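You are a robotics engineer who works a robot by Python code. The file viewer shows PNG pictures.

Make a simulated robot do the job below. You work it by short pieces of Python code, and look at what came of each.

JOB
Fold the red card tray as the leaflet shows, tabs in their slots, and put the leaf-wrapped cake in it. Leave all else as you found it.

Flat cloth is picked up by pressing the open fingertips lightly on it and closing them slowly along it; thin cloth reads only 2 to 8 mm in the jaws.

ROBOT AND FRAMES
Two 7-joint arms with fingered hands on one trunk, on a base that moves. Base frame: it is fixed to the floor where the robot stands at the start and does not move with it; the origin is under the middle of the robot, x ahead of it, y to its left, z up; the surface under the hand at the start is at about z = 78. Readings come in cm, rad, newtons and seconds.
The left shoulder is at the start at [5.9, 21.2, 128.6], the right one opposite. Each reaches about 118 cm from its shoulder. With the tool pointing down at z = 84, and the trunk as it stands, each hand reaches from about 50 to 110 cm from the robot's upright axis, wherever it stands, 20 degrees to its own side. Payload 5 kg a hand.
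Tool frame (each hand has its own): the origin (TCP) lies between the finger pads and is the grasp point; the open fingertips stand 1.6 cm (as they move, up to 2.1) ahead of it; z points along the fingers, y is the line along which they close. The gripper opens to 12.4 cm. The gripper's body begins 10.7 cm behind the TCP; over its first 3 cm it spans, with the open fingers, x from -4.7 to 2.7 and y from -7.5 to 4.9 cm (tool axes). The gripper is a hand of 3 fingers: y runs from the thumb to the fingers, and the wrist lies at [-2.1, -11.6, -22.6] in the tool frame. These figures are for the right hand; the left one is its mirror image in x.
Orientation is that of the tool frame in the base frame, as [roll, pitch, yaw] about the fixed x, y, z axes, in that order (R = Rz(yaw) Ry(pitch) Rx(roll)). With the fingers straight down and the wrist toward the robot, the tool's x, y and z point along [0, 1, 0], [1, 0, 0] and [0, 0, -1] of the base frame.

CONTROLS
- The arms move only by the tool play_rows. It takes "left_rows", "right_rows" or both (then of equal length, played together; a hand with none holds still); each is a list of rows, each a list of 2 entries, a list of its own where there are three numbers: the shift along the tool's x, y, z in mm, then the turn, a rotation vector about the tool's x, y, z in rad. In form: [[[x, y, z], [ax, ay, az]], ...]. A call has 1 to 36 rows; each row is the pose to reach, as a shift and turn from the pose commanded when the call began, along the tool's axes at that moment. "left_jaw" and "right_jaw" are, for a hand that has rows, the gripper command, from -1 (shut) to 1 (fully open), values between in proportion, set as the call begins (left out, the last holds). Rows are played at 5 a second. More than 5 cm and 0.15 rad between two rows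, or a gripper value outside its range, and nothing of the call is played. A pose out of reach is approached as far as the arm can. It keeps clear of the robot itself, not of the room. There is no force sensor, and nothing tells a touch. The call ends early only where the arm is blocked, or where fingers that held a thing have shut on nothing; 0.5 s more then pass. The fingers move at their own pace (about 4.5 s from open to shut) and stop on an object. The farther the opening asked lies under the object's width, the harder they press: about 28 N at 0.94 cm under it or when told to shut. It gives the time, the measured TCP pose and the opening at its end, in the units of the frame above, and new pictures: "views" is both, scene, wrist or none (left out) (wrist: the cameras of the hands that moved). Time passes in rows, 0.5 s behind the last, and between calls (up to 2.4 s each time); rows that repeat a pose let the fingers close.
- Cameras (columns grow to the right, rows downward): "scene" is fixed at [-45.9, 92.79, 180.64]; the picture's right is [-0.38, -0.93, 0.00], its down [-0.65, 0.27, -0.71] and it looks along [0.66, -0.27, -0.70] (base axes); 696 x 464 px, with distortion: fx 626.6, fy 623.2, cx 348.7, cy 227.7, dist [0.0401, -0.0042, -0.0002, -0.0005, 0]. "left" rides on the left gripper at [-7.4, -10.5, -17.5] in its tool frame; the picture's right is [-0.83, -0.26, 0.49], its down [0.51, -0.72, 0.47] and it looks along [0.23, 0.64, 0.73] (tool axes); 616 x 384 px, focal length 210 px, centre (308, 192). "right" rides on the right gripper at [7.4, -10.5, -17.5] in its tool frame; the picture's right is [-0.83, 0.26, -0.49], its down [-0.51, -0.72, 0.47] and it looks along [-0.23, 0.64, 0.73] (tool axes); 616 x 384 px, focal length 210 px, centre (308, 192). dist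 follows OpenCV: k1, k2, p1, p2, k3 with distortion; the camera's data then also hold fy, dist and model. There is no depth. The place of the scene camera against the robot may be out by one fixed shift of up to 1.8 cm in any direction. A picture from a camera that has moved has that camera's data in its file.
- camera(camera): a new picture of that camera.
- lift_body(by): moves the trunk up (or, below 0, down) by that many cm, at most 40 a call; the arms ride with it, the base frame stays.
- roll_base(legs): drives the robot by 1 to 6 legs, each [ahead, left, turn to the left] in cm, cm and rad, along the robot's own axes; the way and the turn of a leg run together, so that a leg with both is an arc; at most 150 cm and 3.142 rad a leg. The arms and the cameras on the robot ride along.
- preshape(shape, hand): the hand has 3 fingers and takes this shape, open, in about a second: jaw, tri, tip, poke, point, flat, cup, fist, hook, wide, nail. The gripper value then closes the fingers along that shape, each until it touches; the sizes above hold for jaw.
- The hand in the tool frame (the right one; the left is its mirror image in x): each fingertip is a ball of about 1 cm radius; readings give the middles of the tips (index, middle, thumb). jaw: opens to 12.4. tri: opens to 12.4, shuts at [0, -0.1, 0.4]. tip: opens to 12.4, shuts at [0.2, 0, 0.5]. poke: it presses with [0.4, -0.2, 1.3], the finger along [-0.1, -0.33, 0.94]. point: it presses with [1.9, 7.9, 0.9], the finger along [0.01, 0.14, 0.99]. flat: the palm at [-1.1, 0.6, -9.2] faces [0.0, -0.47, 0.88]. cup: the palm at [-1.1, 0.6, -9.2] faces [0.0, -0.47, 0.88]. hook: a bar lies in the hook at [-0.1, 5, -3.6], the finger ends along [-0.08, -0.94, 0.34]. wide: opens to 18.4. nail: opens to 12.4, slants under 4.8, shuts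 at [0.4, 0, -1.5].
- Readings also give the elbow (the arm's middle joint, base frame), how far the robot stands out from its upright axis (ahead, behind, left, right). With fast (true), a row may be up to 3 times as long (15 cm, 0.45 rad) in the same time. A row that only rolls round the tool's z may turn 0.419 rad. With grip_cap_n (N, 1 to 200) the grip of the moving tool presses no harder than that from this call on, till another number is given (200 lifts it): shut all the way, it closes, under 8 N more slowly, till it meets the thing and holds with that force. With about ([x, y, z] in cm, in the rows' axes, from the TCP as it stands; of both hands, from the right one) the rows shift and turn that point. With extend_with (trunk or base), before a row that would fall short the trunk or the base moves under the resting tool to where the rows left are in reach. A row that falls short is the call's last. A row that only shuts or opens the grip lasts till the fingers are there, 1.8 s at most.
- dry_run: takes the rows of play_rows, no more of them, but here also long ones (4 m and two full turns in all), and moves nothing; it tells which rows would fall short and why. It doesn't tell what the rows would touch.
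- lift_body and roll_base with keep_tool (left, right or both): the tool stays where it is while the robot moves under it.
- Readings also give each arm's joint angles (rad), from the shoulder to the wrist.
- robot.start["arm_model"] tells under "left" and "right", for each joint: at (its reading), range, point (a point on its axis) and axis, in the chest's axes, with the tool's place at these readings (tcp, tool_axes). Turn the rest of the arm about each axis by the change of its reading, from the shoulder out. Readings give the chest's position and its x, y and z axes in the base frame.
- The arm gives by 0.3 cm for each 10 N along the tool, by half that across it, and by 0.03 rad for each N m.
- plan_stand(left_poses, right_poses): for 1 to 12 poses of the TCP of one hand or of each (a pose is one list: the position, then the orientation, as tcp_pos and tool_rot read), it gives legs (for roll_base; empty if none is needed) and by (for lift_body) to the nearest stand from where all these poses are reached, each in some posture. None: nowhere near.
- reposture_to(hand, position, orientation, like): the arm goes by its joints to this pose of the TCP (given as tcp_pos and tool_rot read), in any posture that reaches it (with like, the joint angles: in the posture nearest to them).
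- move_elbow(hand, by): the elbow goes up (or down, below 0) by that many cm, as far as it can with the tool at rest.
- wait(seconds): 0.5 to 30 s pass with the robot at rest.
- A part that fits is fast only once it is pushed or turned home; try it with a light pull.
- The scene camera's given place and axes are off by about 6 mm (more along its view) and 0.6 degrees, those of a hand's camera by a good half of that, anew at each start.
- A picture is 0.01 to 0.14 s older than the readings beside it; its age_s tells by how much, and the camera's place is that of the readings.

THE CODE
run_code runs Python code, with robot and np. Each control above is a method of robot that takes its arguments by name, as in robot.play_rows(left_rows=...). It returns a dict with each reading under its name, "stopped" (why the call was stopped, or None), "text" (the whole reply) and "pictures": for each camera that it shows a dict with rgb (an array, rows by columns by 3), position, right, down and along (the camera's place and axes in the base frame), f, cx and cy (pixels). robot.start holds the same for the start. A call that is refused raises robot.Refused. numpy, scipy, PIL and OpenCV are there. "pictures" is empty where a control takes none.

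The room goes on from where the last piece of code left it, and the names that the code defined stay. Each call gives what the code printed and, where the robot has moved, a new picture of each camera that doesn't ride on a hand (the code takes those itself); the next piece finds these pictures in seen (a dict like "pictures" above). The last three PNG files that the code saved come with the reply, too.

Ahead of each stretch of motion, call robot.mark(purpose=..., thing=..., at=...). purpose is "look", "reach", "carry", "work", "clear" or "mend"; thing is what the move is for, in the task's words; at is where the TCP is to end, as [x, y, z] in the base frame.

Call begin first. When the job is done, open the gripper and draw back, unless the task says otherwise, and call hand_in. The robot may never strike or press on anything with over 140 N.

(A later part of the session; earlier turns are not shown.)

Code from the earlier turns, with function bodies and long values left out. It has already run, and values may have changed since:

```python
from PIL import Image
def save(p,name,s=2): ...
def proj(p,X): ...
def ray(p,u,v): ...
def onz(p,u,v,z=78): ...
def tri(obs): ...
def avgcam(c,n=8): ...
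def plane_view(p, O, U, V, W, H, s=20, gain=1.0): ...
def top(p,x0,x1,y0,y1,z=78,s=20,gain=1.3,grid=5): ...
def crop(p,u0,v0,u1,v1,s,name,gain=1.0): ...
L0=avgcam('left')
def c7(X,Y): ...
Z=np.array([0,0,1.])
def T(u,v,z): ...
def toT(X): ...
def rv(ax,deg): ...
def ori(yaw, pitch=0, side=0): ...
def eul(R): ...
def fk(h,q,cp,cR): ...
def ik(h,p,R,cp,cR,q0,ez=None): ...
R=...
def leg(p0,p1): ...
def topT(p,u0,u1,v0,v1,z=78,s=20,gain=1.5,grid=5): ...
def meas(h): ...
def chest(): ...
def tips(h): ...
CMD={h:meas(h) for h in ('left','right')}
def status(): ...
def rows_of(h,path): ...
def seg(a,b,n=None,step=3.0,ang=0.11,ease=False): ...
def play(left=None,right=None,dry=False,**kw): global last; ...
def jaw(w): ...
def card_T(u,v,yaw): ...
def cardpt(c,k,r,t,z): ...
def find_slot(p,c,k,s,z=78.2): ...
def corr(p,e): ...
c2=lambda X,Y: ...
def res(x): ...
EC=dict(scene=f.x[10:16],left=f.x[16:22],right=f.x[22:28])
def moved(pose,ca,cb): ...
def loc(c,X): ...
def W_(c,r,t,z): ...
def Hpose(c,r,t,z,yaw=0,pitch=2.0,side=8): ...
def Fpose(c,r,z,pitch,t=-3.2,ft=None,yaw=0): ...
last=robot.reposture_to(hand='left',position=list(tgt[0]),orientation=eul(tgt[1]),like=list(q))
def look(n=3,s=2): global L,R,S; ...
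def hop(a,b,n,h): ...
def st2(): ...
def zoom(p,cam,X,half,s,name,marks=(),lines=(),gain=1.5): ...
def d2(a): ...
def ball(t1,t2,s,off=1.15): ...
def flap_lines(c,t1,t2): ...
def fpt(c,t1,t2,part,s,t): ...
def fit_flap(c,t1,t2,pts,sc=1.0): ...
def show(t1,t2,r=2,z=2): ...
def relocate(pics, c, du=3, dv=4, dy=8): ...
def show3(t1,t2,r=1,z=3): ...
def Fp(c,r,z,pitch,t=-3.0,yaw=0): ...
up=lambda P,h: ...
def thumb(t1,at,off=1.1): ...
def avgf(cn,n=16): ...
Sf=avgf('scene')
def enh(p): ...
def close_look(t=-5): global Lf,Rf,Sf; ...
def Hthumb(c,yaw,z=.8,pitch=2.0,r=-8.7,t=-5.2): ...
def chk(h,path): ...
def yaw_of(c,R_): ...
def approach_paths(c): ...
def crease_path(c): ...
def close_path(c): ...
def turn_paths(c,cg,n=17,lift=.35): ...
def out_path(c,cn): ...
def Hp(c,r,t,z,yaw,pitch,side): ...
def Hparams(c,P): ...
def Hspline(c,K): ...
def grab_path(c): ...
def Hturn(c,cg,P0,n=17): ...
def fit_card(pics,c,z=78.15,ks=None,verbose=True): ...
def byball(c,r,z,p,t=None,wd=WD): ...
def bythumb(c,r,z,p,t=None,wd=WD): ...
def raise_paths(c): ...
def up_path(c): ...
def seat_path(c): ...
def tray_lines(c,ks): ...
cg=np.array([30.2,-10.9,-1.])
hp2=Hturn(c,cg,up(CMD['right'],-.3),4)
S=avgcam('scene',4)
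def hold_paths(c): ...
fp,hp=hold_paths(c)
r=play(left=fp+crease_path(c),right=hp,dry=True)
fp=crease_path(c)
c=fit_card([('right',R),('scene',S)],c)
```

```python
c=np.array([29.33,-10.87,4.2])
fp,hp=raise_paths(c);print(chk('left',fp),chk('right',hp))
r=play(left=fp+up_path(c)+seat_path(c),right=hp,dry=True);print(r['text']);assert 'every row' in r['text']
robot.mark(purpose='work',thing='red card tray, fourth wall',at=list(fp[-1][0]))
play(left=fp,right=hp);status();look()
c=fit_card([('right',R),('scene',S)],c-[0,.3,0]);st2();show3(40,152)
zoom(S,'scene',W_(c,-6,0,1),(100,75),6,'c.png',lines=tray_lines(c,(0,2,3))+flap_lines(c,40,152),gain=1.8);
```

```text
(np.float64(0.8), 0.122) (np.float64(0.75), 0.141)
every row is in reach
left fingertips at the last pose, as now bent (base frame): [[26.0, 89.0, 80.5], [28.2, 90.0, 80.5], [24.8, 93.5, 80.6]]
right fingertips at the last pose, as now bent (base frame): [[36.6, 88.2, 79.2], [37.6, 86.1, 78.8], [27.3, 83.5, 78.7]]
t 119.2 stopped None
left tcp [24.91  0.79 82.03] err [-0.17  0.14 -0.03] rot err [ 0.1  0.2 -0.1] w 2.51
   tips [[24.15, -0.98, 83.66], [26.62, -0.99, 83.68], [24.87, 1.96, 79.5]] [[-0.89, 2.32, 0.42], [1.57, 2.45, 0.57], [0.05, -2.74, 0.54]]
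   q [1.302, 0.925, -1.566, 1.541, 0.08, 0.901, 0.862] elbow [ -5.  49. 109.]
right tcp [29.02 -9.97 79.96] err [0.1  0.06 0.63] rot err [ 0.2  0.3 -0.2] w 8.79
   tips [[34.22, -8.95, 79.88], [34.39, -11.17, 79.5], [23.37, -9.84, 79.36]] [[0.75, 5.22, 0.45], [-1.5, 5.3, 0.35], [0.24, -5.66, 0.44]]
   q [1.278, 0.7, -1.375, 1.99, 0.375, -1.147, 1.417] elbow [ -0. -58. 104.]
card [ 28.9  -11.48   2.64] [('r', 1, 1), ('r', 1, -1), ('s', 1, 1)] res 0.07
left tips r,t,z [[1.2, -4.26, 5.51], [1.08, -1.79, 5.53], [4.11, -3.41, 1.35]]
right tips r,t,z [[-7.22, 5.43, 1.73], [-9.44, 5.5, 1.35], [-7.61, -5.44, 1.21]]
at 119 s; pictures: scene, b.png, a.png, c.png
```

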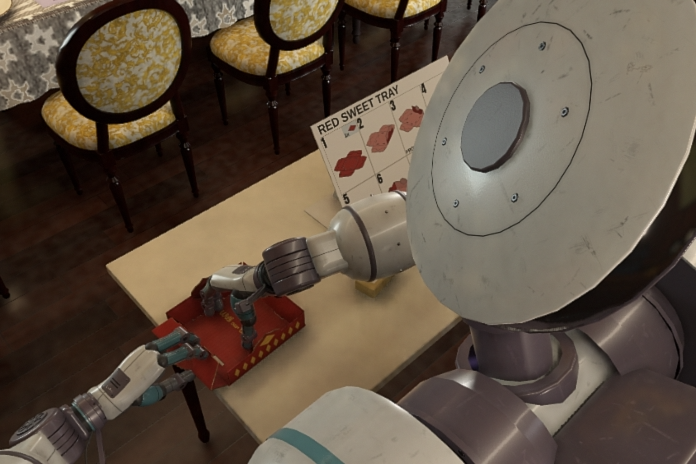

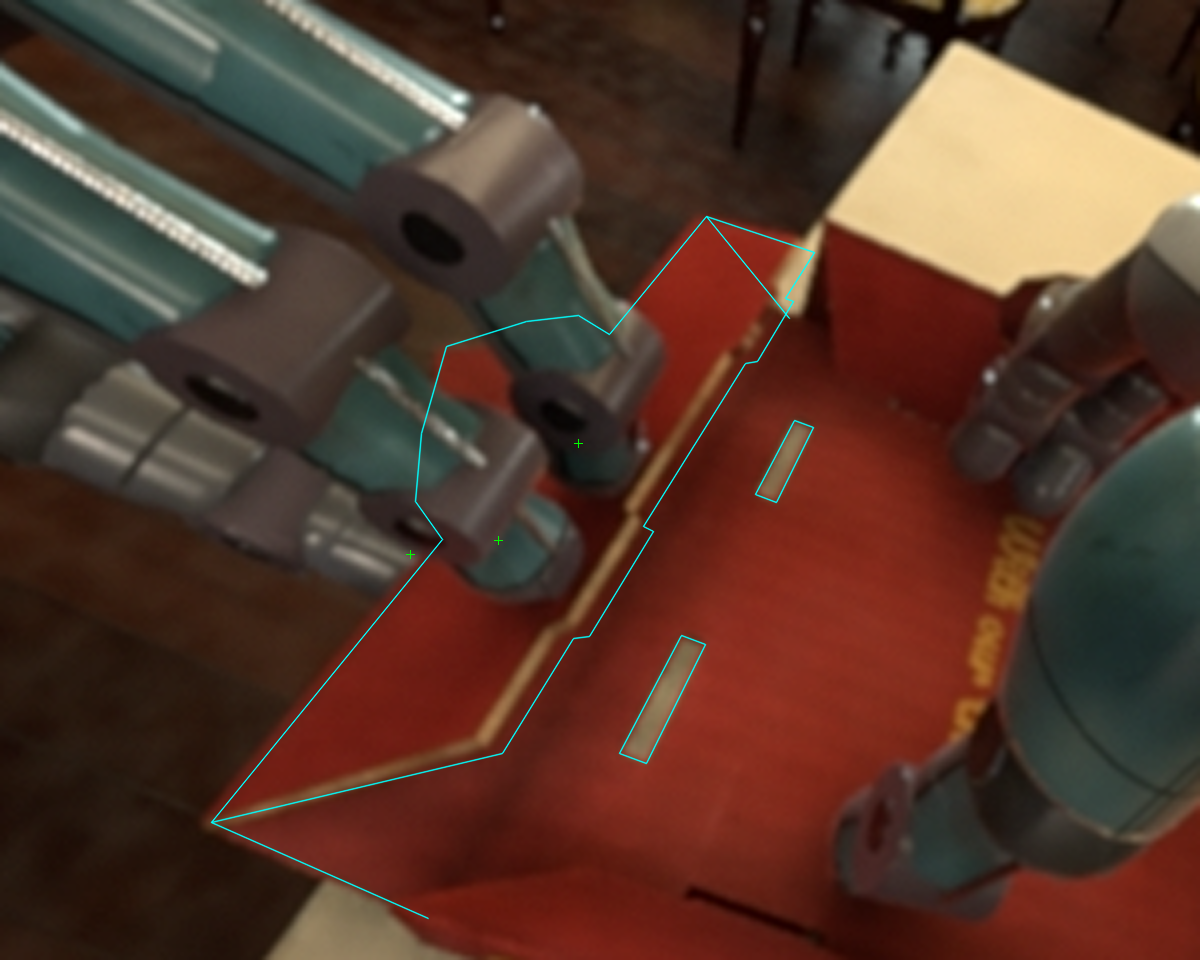

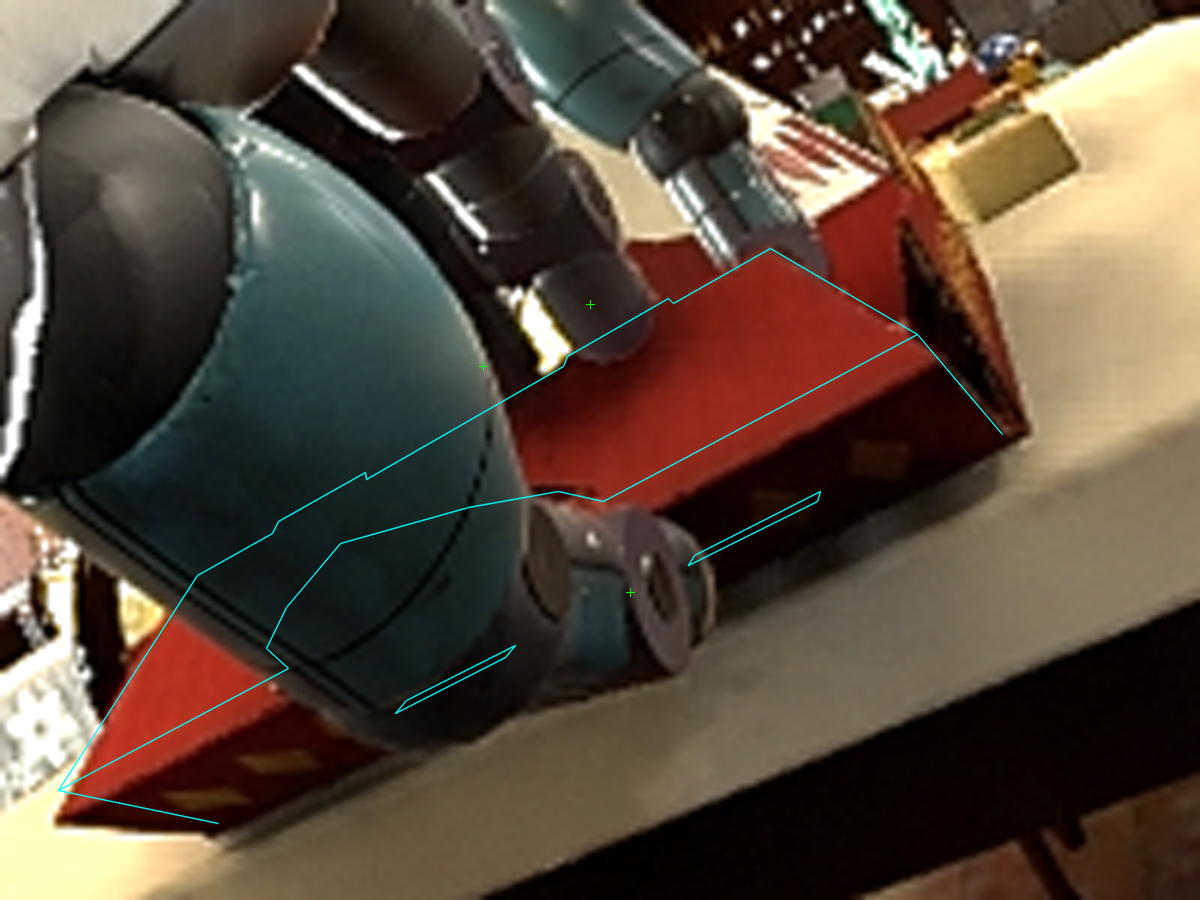

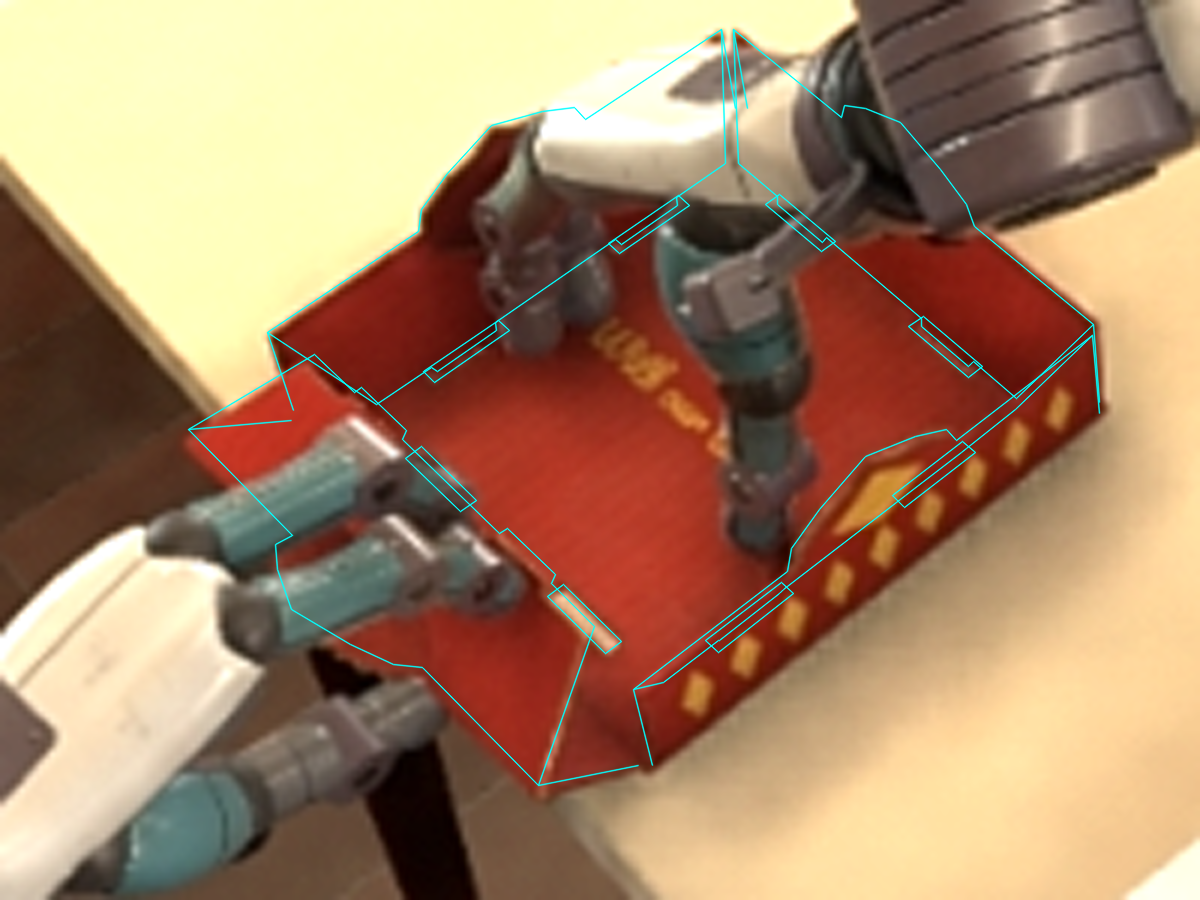

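```python
fp=[bythumb(c,*thumb(45,3.8),52,wd=4.6)]+up_path(c);sp=seat_path(c)
r=play(left=fp+sp,dry=True);print(r['text']);assert 'every row' in r['text']
robot.mark(purpose='work',thing='red card tray, fourth wall',at=list(fp[-1][0]))
play(left=fp);st2();assert not last['stopped']
robot.mark(purpose='work',thing='fourth wall tabs into their slots',at=list(sp[-1][0]))
play(left=sp,left_jaw=jaw(.7));status();st2();close_look()
zoom(Sf,'scene',W_(c,-8,0,1),(90,70),6,'c.png',gain=1.8);
```

```text
every row is in reach
left fingertips at the last pose, as now bent (base frame): [[25.9, 88.4, 80.5], [28.3, 89.2, 80.4], [24.8, 93.2, 80.4]]
left tips r,t,z [[-3.29, -4.51, 3.54], [-3.24, -2.03, 3.4], [1.36, -3.63, 3.03]]
right tips r,t,z [[-7.19, 5.34, 1.69], [-9.46, 5.36, 1.28], [-7.65, -5.02, 1.29]]
t 122.8 stopped None
left tcp [24.91 -2.54 81.06] err [-0.18  0.18  0.11] rot err [-0.1  0.1 -0.3] w 2.21
   tips [[24.06, -4.19, 80.68], [26.49, -4.3, 80.7], [24.86, -0.48, 80.75]] [[-0.93, 1.59, 0.41], [1.49, 1.83, 0.4], [0.05, -2.07, 0.27]]
   q [2.199, 0.559, -2.494, 1.824, -0.485, 0.244, 1.806] elbow [ 11.  36. 136.]
right tcp [ 29.03 -10.    79.94] err [0.11 0.02 0.61] rot err [0.4 0.2 0.1] w 8.2
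   tips [[34.14, -8.91, 79.84], [34.26, -11.18, 79.43], [23.81, -9.84, 79.44]] [[0.85, 5.13, 0.47], [-1.46, 5.17, 0.39], [0.26, -5.23, 0.38]]
   q [1.276, 0.698, -1.375, 1.99, 0.377, -1.154, 1.421] elbow [ -1. -58. 104.]
left tips r,t,z [[-1.99, -4.49, 2.53], [-2.22, -2.07, 2.55], [1.67, -3.53, 2.6]]
right tips r,t,z [[-7.17, 5.35, 1.69], [-9.45, 5.37, 1.28], [-7.62, -5.01, 1.29]]
at 124 s; pictures: scene, b.png, a.png, c.png
```

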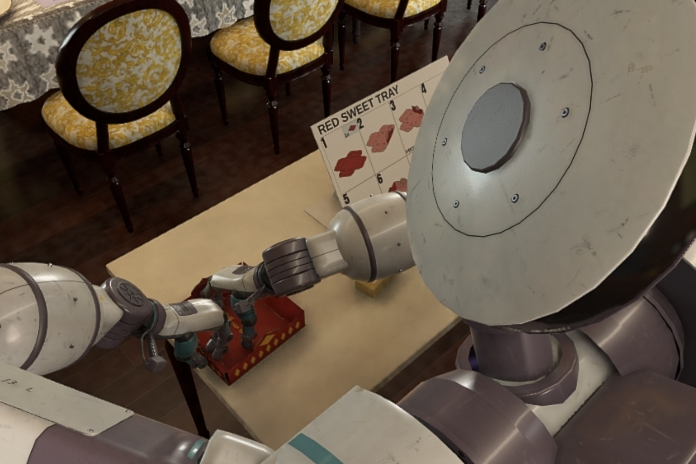

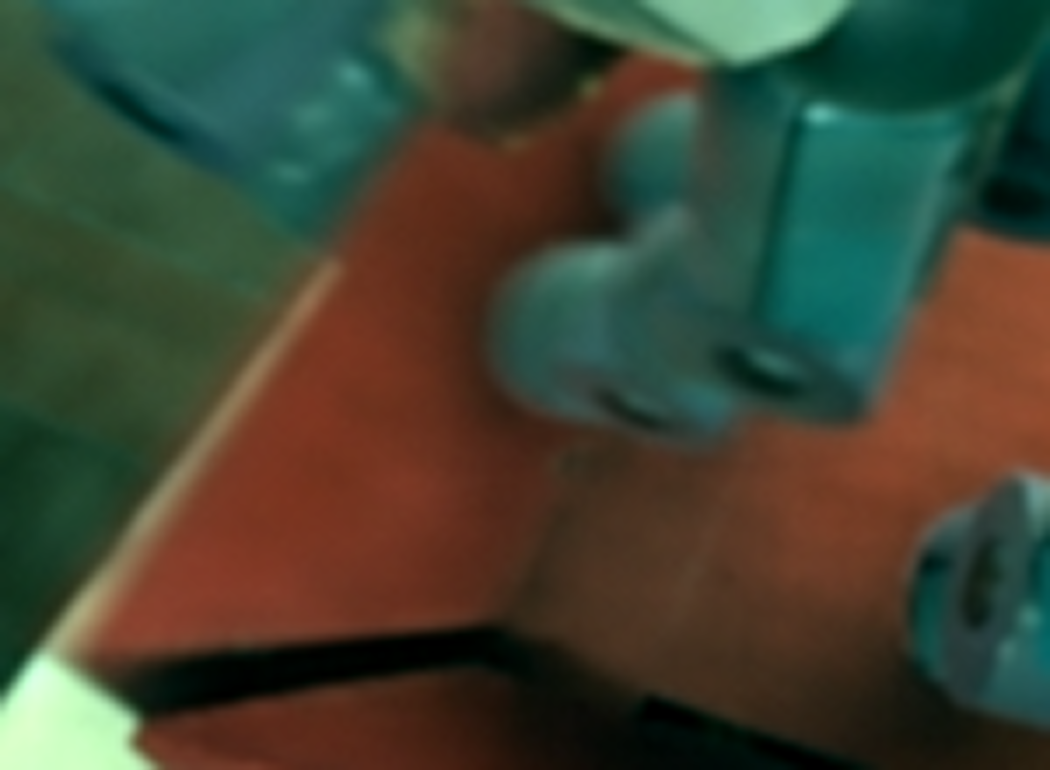

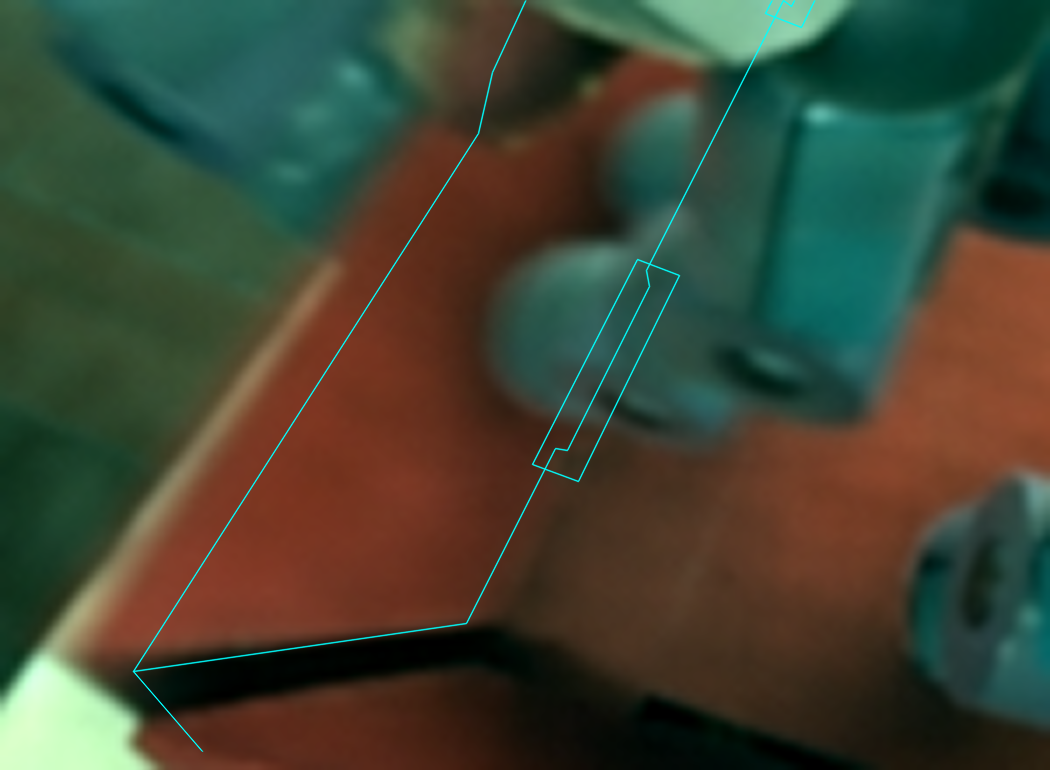

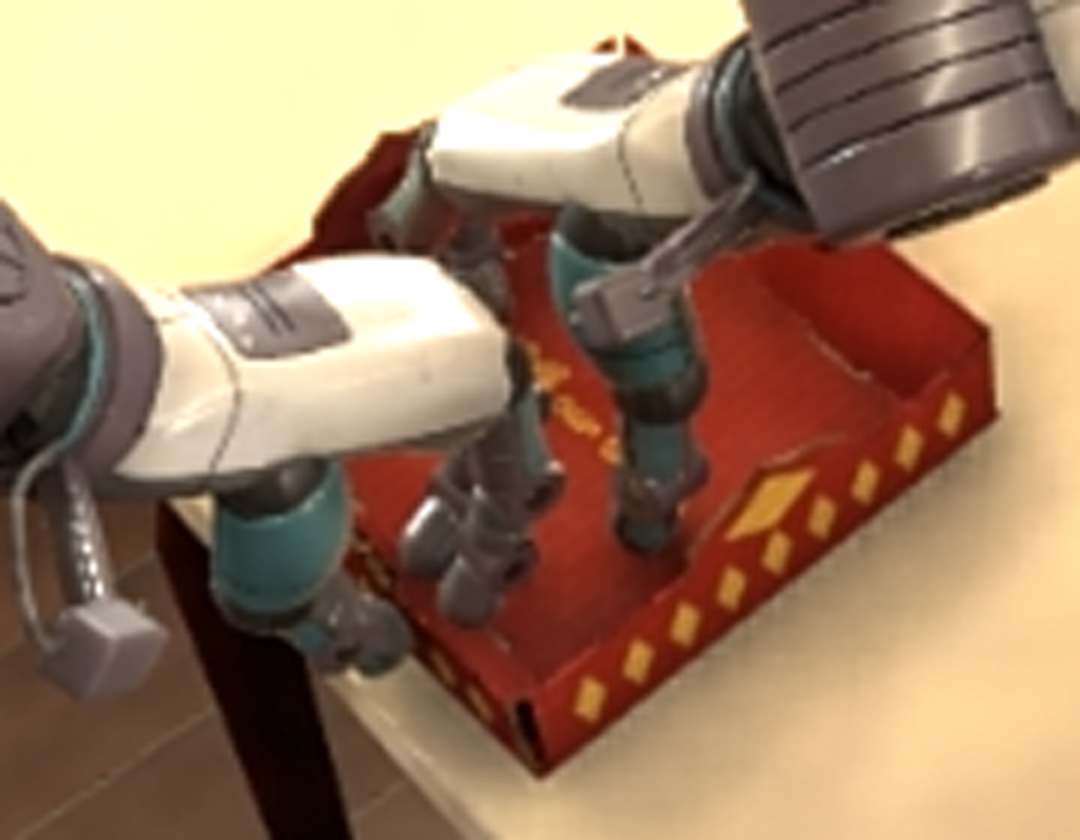

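```python
r=robot.camera(camera='right');print(r['text'][:600])
close_look()
zoom(Sf,'scene',W_(c,-8,0,1),(90,70),6,'c.png',gain=1.8);
```

```text
taken
at 124 s; pictures: b.png, a.png, c.png
```

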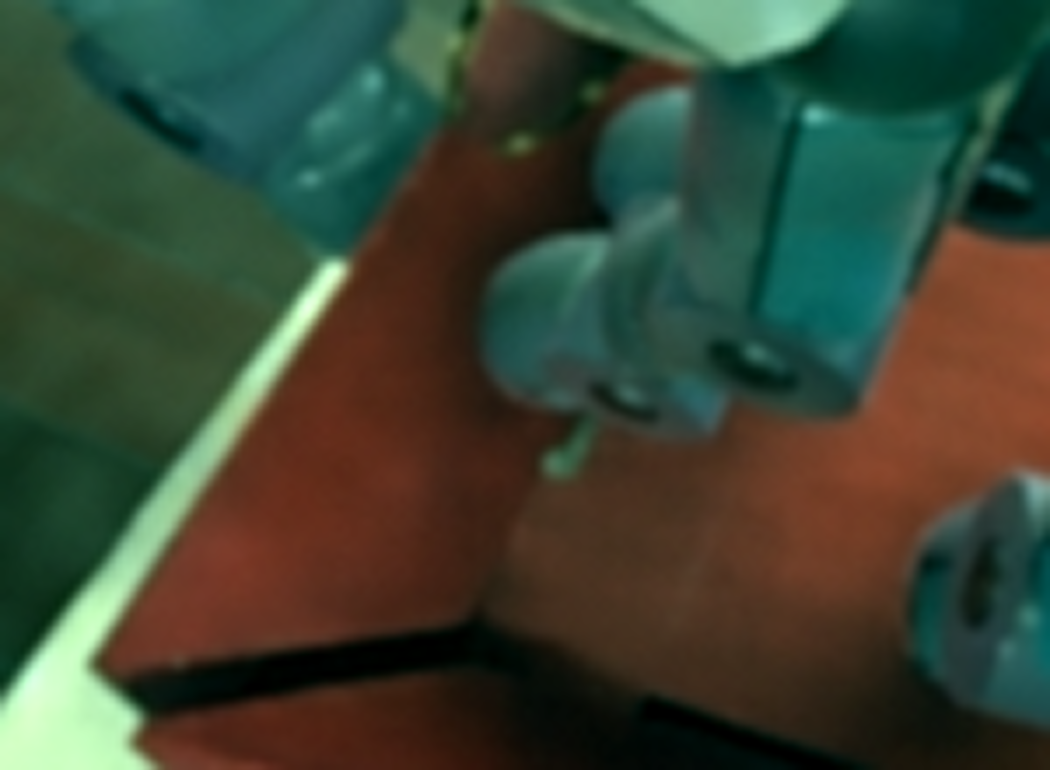

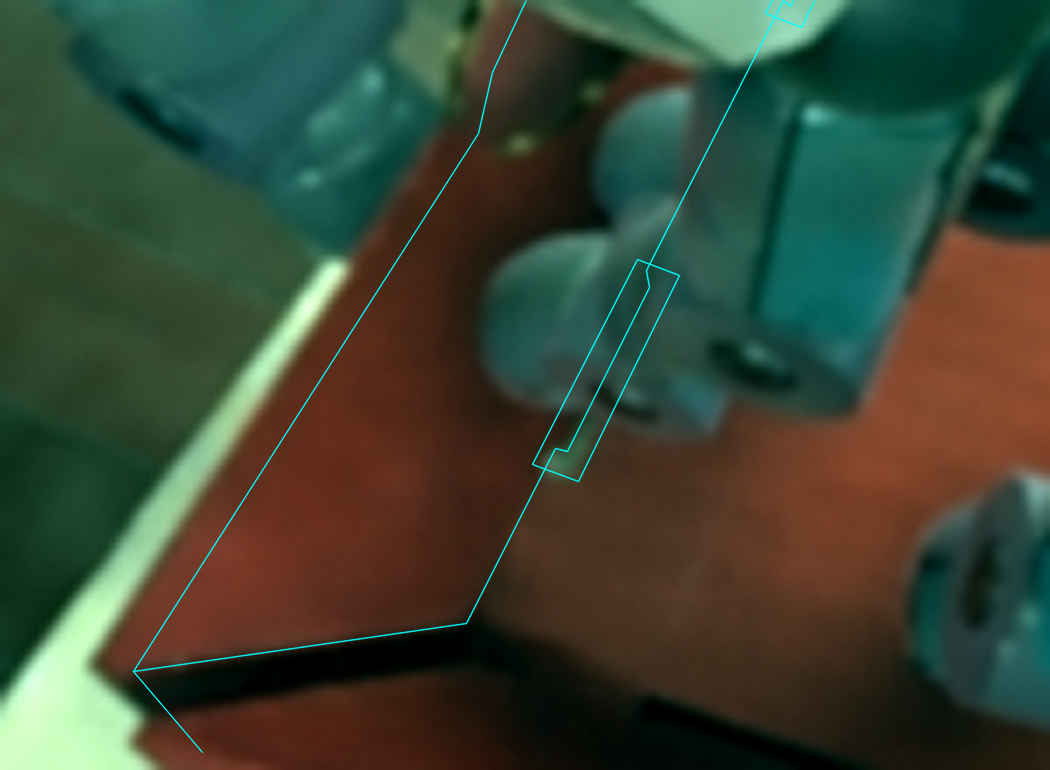

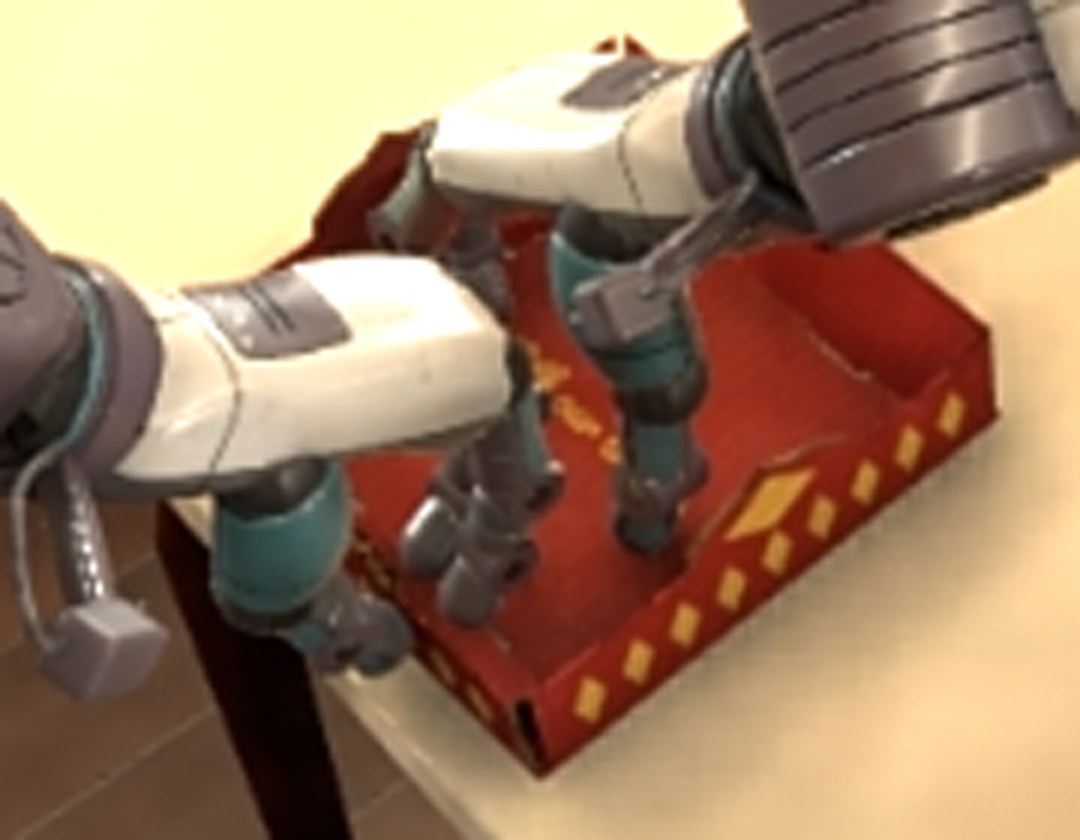

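```python
Cc,n_,t_=card_T(*c)
F0=CMD['left']
fp=[(F0[0]+n_*a+Z*b,F0[1]) for a,b in [(-.15,-.05),(-.3,-.1)]]
robot.mark(purpose='work',thing='fourth wall tabs into their slots',at=list(fp[-1][0]))
play(left=fp);status();st2();avgcam('scene',6);close_look()
```

```text
t 124.5 stopped None
left tcp [24.93 -2.72 81.16] err [-0.18  0.3   0.31] rot err [-0.   0.1 -0.4] w 1.16
   tips [[24.1, -3.78, 80.79], [26.49, -3.83, 80.86], [24.85, -1.21, 80.79]] [[-0.89, 1.01, 0.39], [1.5, 1.18, 0.32], [0.0, -1.52, 0.34]]
   q [2.199, 0.555, -2.494, 1.822, -0.483, 0.241, 1.81] elbow [ 11.  36. 135.]
right tcp [ 29.03 -10.05  79.94] err [ 0.11 -0.02  0.61] rot err [0.5 0.2 0.1] w 8.25
   tips [[34.13, -8.95, 79.83], [34.26, -11.22, 79.43], [23.73, -10.07, 79.5]] [[0.85, 5.13, 0.47], [-1.46, 5.17, 0.39], [0.09, -5.31, 0.29]]
   q [1.276, 0.7, -1.375, 1.99, 0.379, -1.155, 1.419] elbow [ -1. -58. 104.]
left tips r,t,z [[-1.59, -4.45, 2.64], [-1.74, -2.05, 2.71], [0.95, -3.57, 2.64]]
right tips r,t,z [[-7.21, 5.34, 1.68], [-9.49, 5.36, 1.28], [-7.85, -5.1, 1.35]]
at 124 s; pictures: scene, b.png, a.png
```

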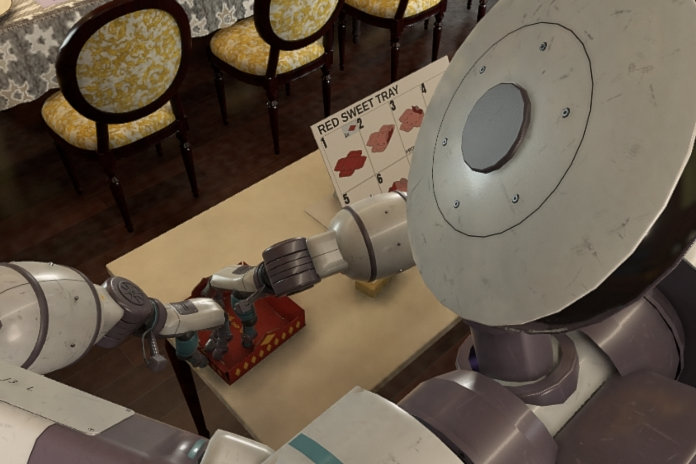

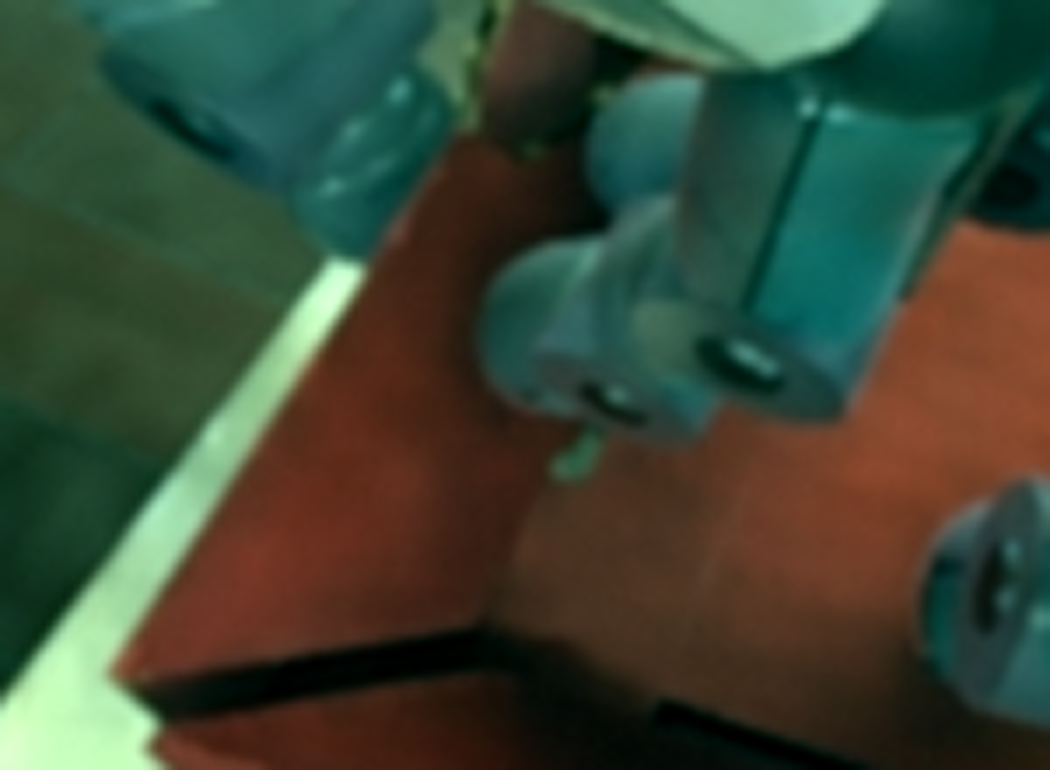

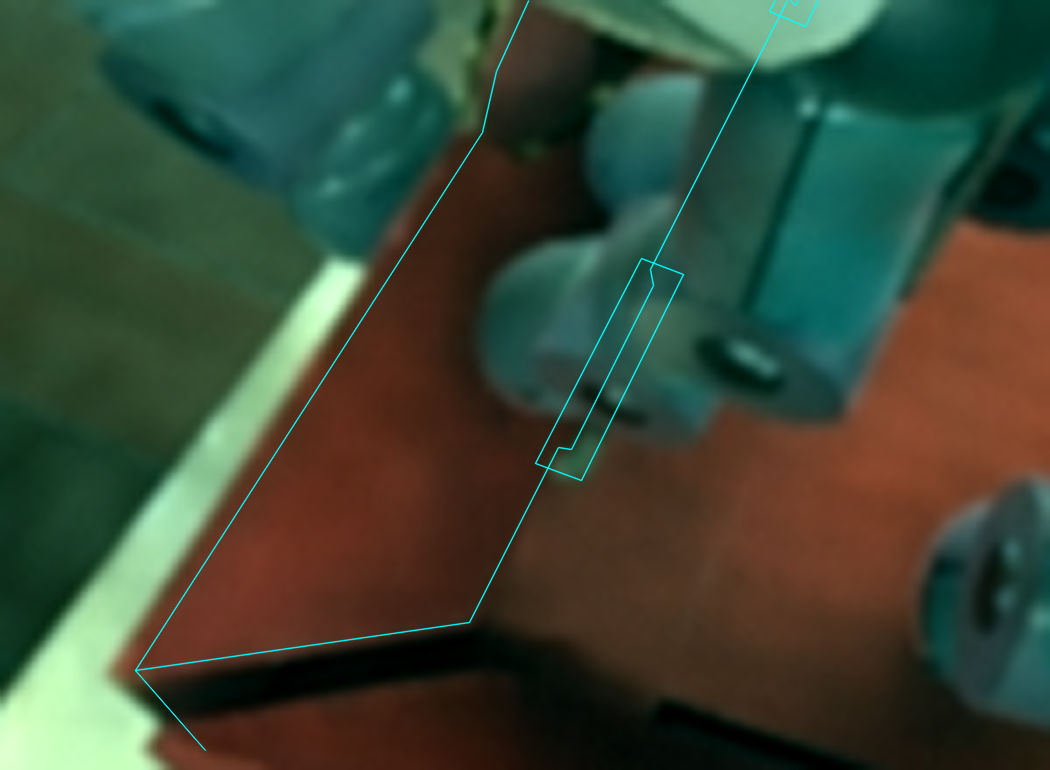

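```python
F0=CMD['left']
fp=[(F0[0]+Z*b,F0[1]) for b in (.25,.5)]
robot.mark(purpose='work',thing='fourth wall, check that the tabs hold',at=list(fp[-1][0]))
play(left=fp,left_jaw=jaw(2.8));status();st2();avgcam('scene',6);close_look()
zoom(Lf,'left',W_(c,-1,-2,2),(110,80),5,'c.png',gain=2);
```

```text
t 125.4 stopped None
left tcp [25.04 -3.04 81.4 ] err [-0.06 -0.02  0.05] rot err [-0.   0.1 -0.1] w 1.94
   tips [[24.27, -4.45, 80.96], [26.74, -4.48, 81.09], [24.93, -1.04, 81.03]] [[-0.84, 1.36, 0.46], [1.63, 1.51, 0.34], [-0.02, -2.01, 0.33]]
   q [2.206, 0.552, -2.496, 1.826, -0.482, 0.243, 1.812] elbow [ 12.  36. 136.]
right tcp [ 29.04 -10.06  79.94] err [ 0.12 -0.03  0.61] rot err [0.5 0.3 0.1] w 8.25
   tips [[34.15, -8.97, 79.83], [34.27, -11.24, 79.42], [23.74, -10.08, 79.5]] [[0.85, 5.13, 0.47], [-1.46, 5.17, 0.39], [0.09, -5.31, 0.29]]
   q [1.278, 0.698, -1.375, 1.99, 0.379, -1.155, 1.419] elbow [ -1. -58. 104.]
left tips r,t,z [[-2.26, -4.3, 2.81], [-2.41, -1.83, 2.94], [1.11, -3.49, 2.88]]
right tips r,t,z [[-7.23, 5.36, 1.68], [-9.51, 5.38, 1.27], [-7.87, -5.09, 1.35]]
at 125 s; pictures: scene, b.png, a.png, c.png
```

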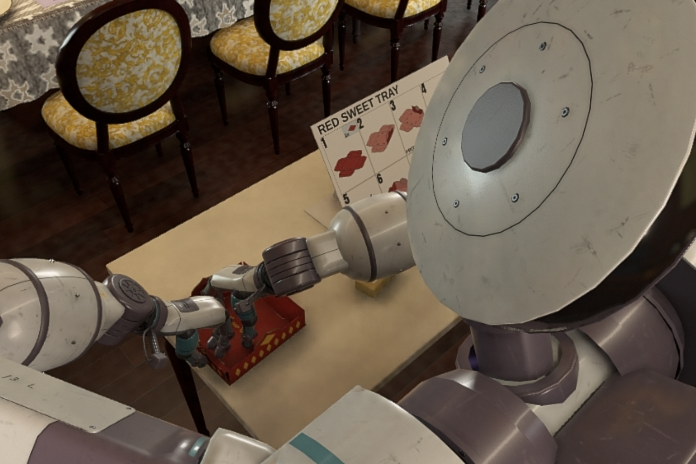

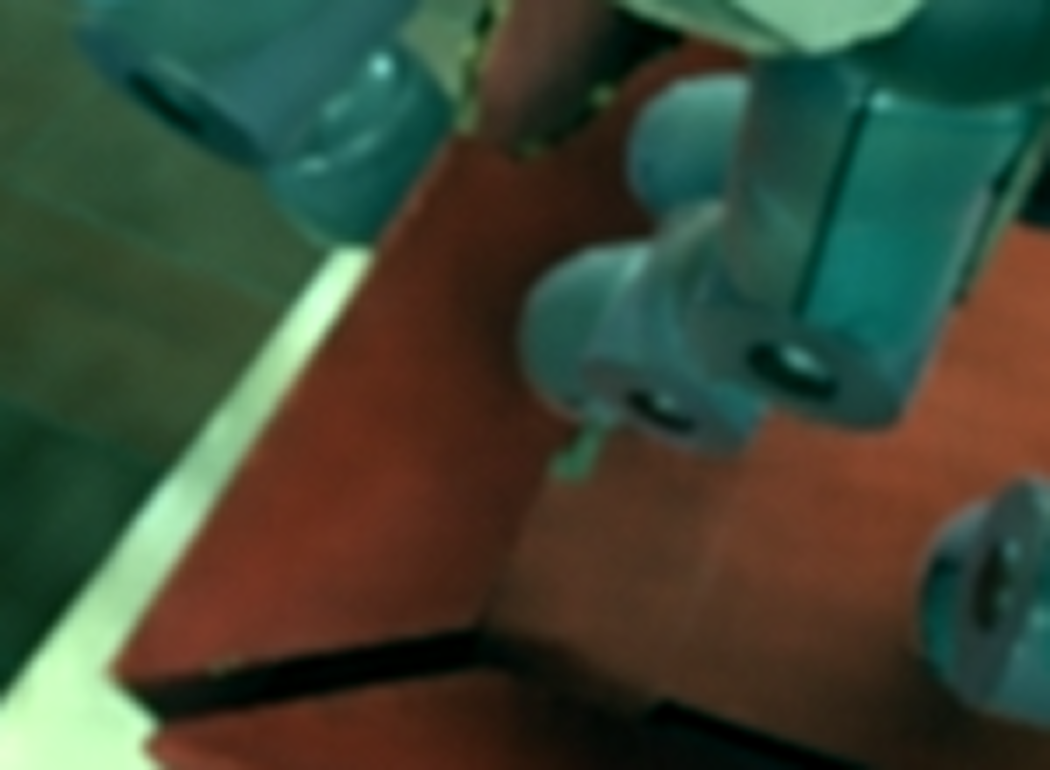

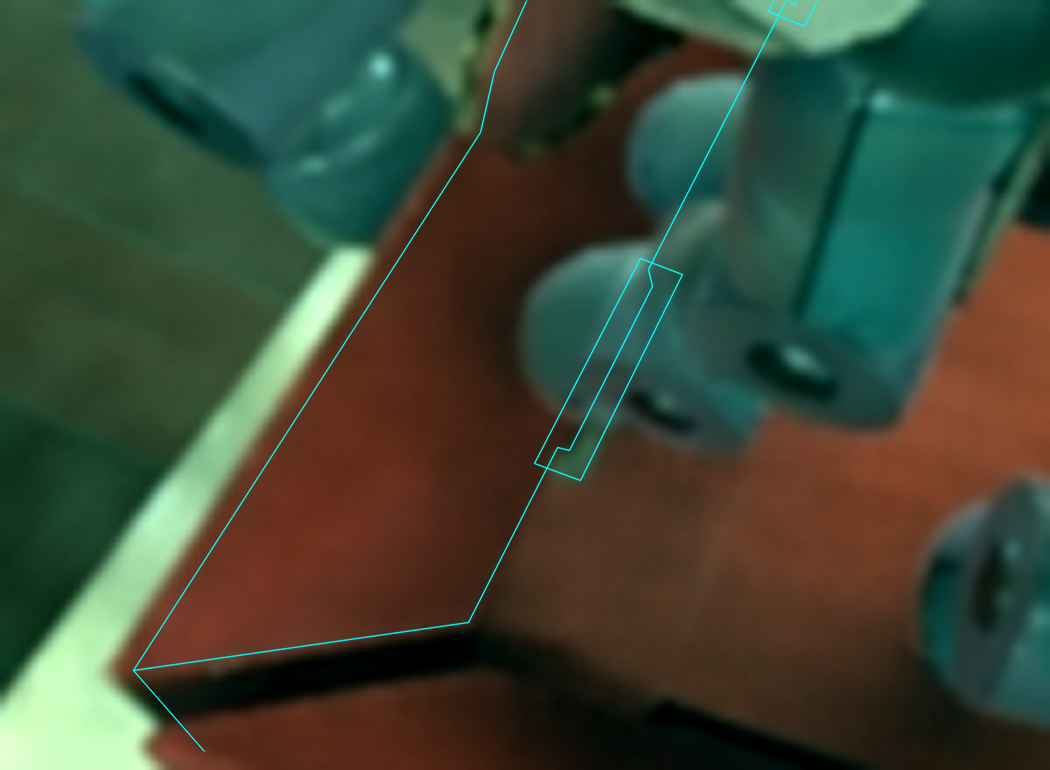

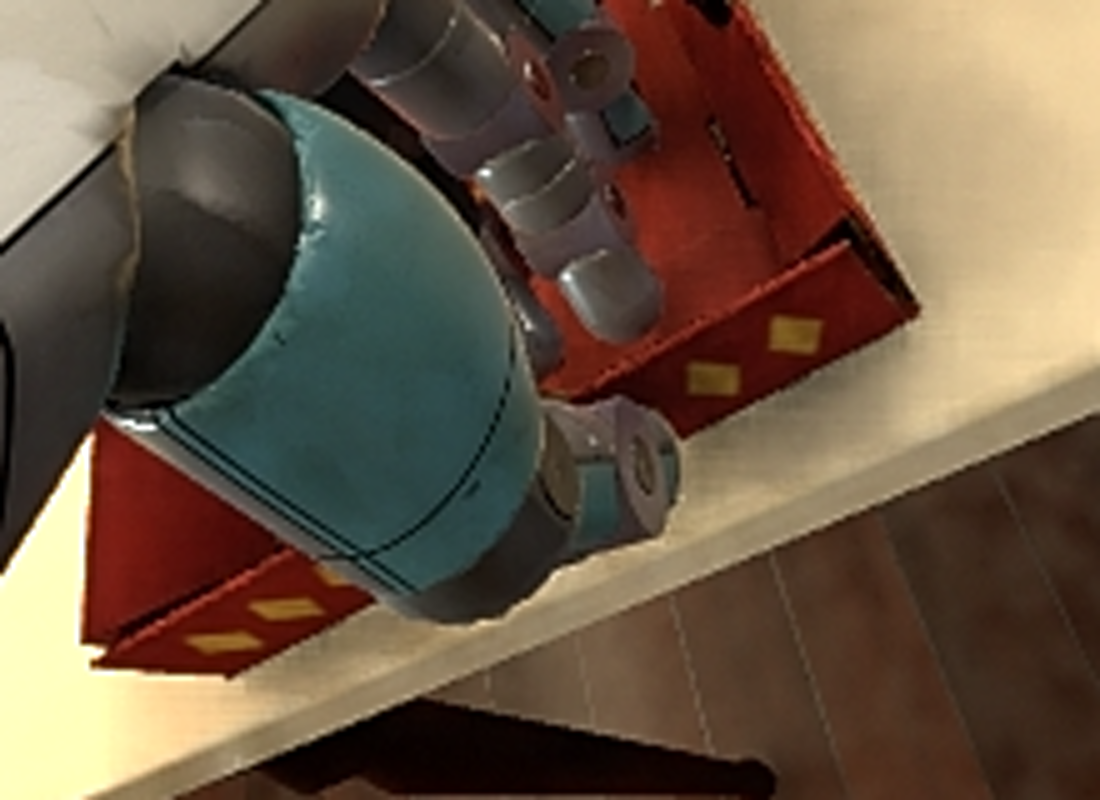

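```python
p=corr(L0,EC['left'])
Image.fromarray(np.hstack([topT(p,5,35,-80,-45,z,s=20) for z in (78,80.5)])).save('a.png')
zoom(avgcam('left',2),'left',W_(c,-1,-2,2),(110,80),5,'c.png',gain=2);
```

```text
at 125 s; pictures: a.png, c.png
```

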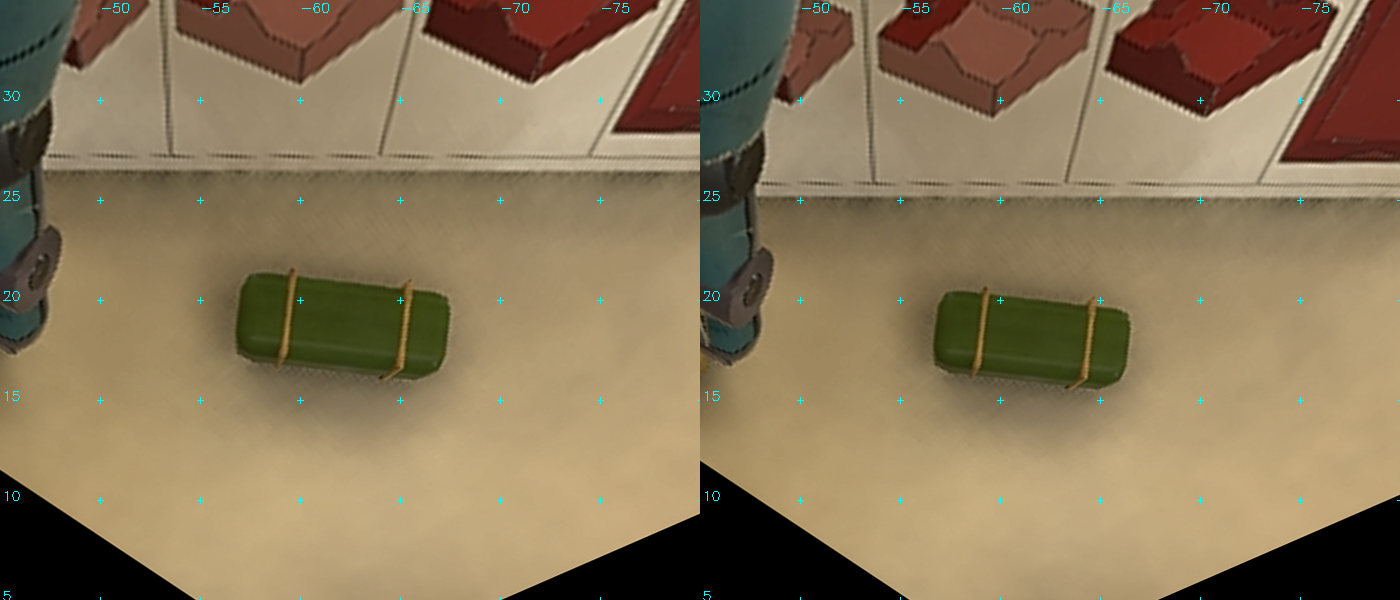

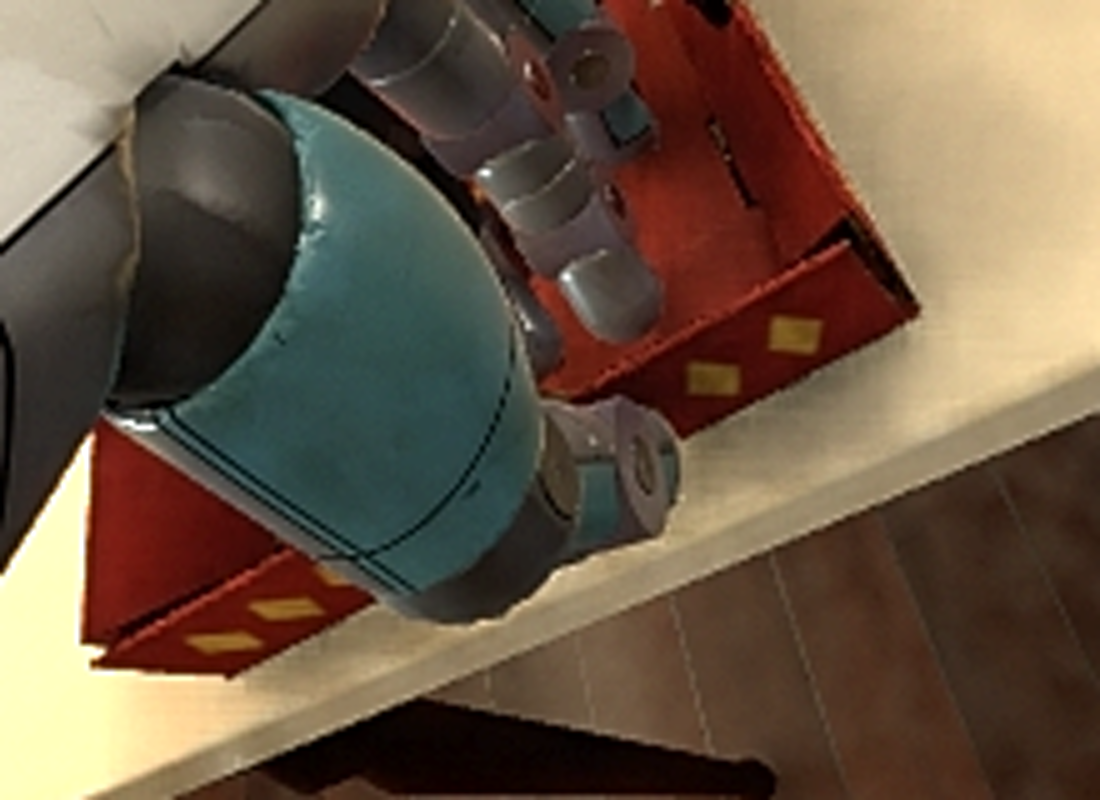

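```python
F0=CMD['left']
fp=[(F0[0]+n_*a,F0[1]) for a in (.15,.3,.35)]
robot.mark(purpose='work',thing='fourth wall, check that the tabs hold',at=list(fp[-1][0]))
play(left=fp,left_jaw=jaw(3.3));status();st2();avgcam('scene',6);close_look()
```

```text
t 126.3 stopped None
left tcp [25.03 -2.6  81.37] err [-0.06  0.08  0.02] rot err [-0.   0.1 -0.2] w 3.24
   tips [[24.29, -5.24, 80.93], [26.8, -5.16, 80.89], [24.82, 0.12, 81.01]] [[-0.87, 2.59, 0.48], [1.64, 2.64, 0.53], [-0.07, -2.73, 0.31]]
   q [2.204, 0.557, -2.496, 1.826, -0.482, 0.246, 1.808] elbow [ 11.  36. 136.]
right tcp [ 29.04 -10.06  79.94] err [ 0.12 -0.03  0.61] rot err [0.5 0.3 0.1] w 8.25
   tips [[34.15, -8.97, 79.83], [34.27, -11.24, 79.42], [23.74, -10.08, 79.5]] [[0.85, 5.13, 0.47], [-1.46, 5.17, 0.39], [0.09, -5.31, 0.29]]
   q [1.278, 0.698, -1.375, 1.99, 0.377, -1.155, 1.419] elbow [ -1. -58. 104.]
left tips r,t,z [[-3.05, -4.32, 2.78], [-3.09, -1.81, 2.74], [2.27, -3.54, 2.86]]
right tips r,t,z [[-7.23, 5.36, 1.68], [-9.51, 5.38, 1.27], [-7.87, -5.09, 1.35]]
at 126 s; pictures: scene, b.png, a.png
```

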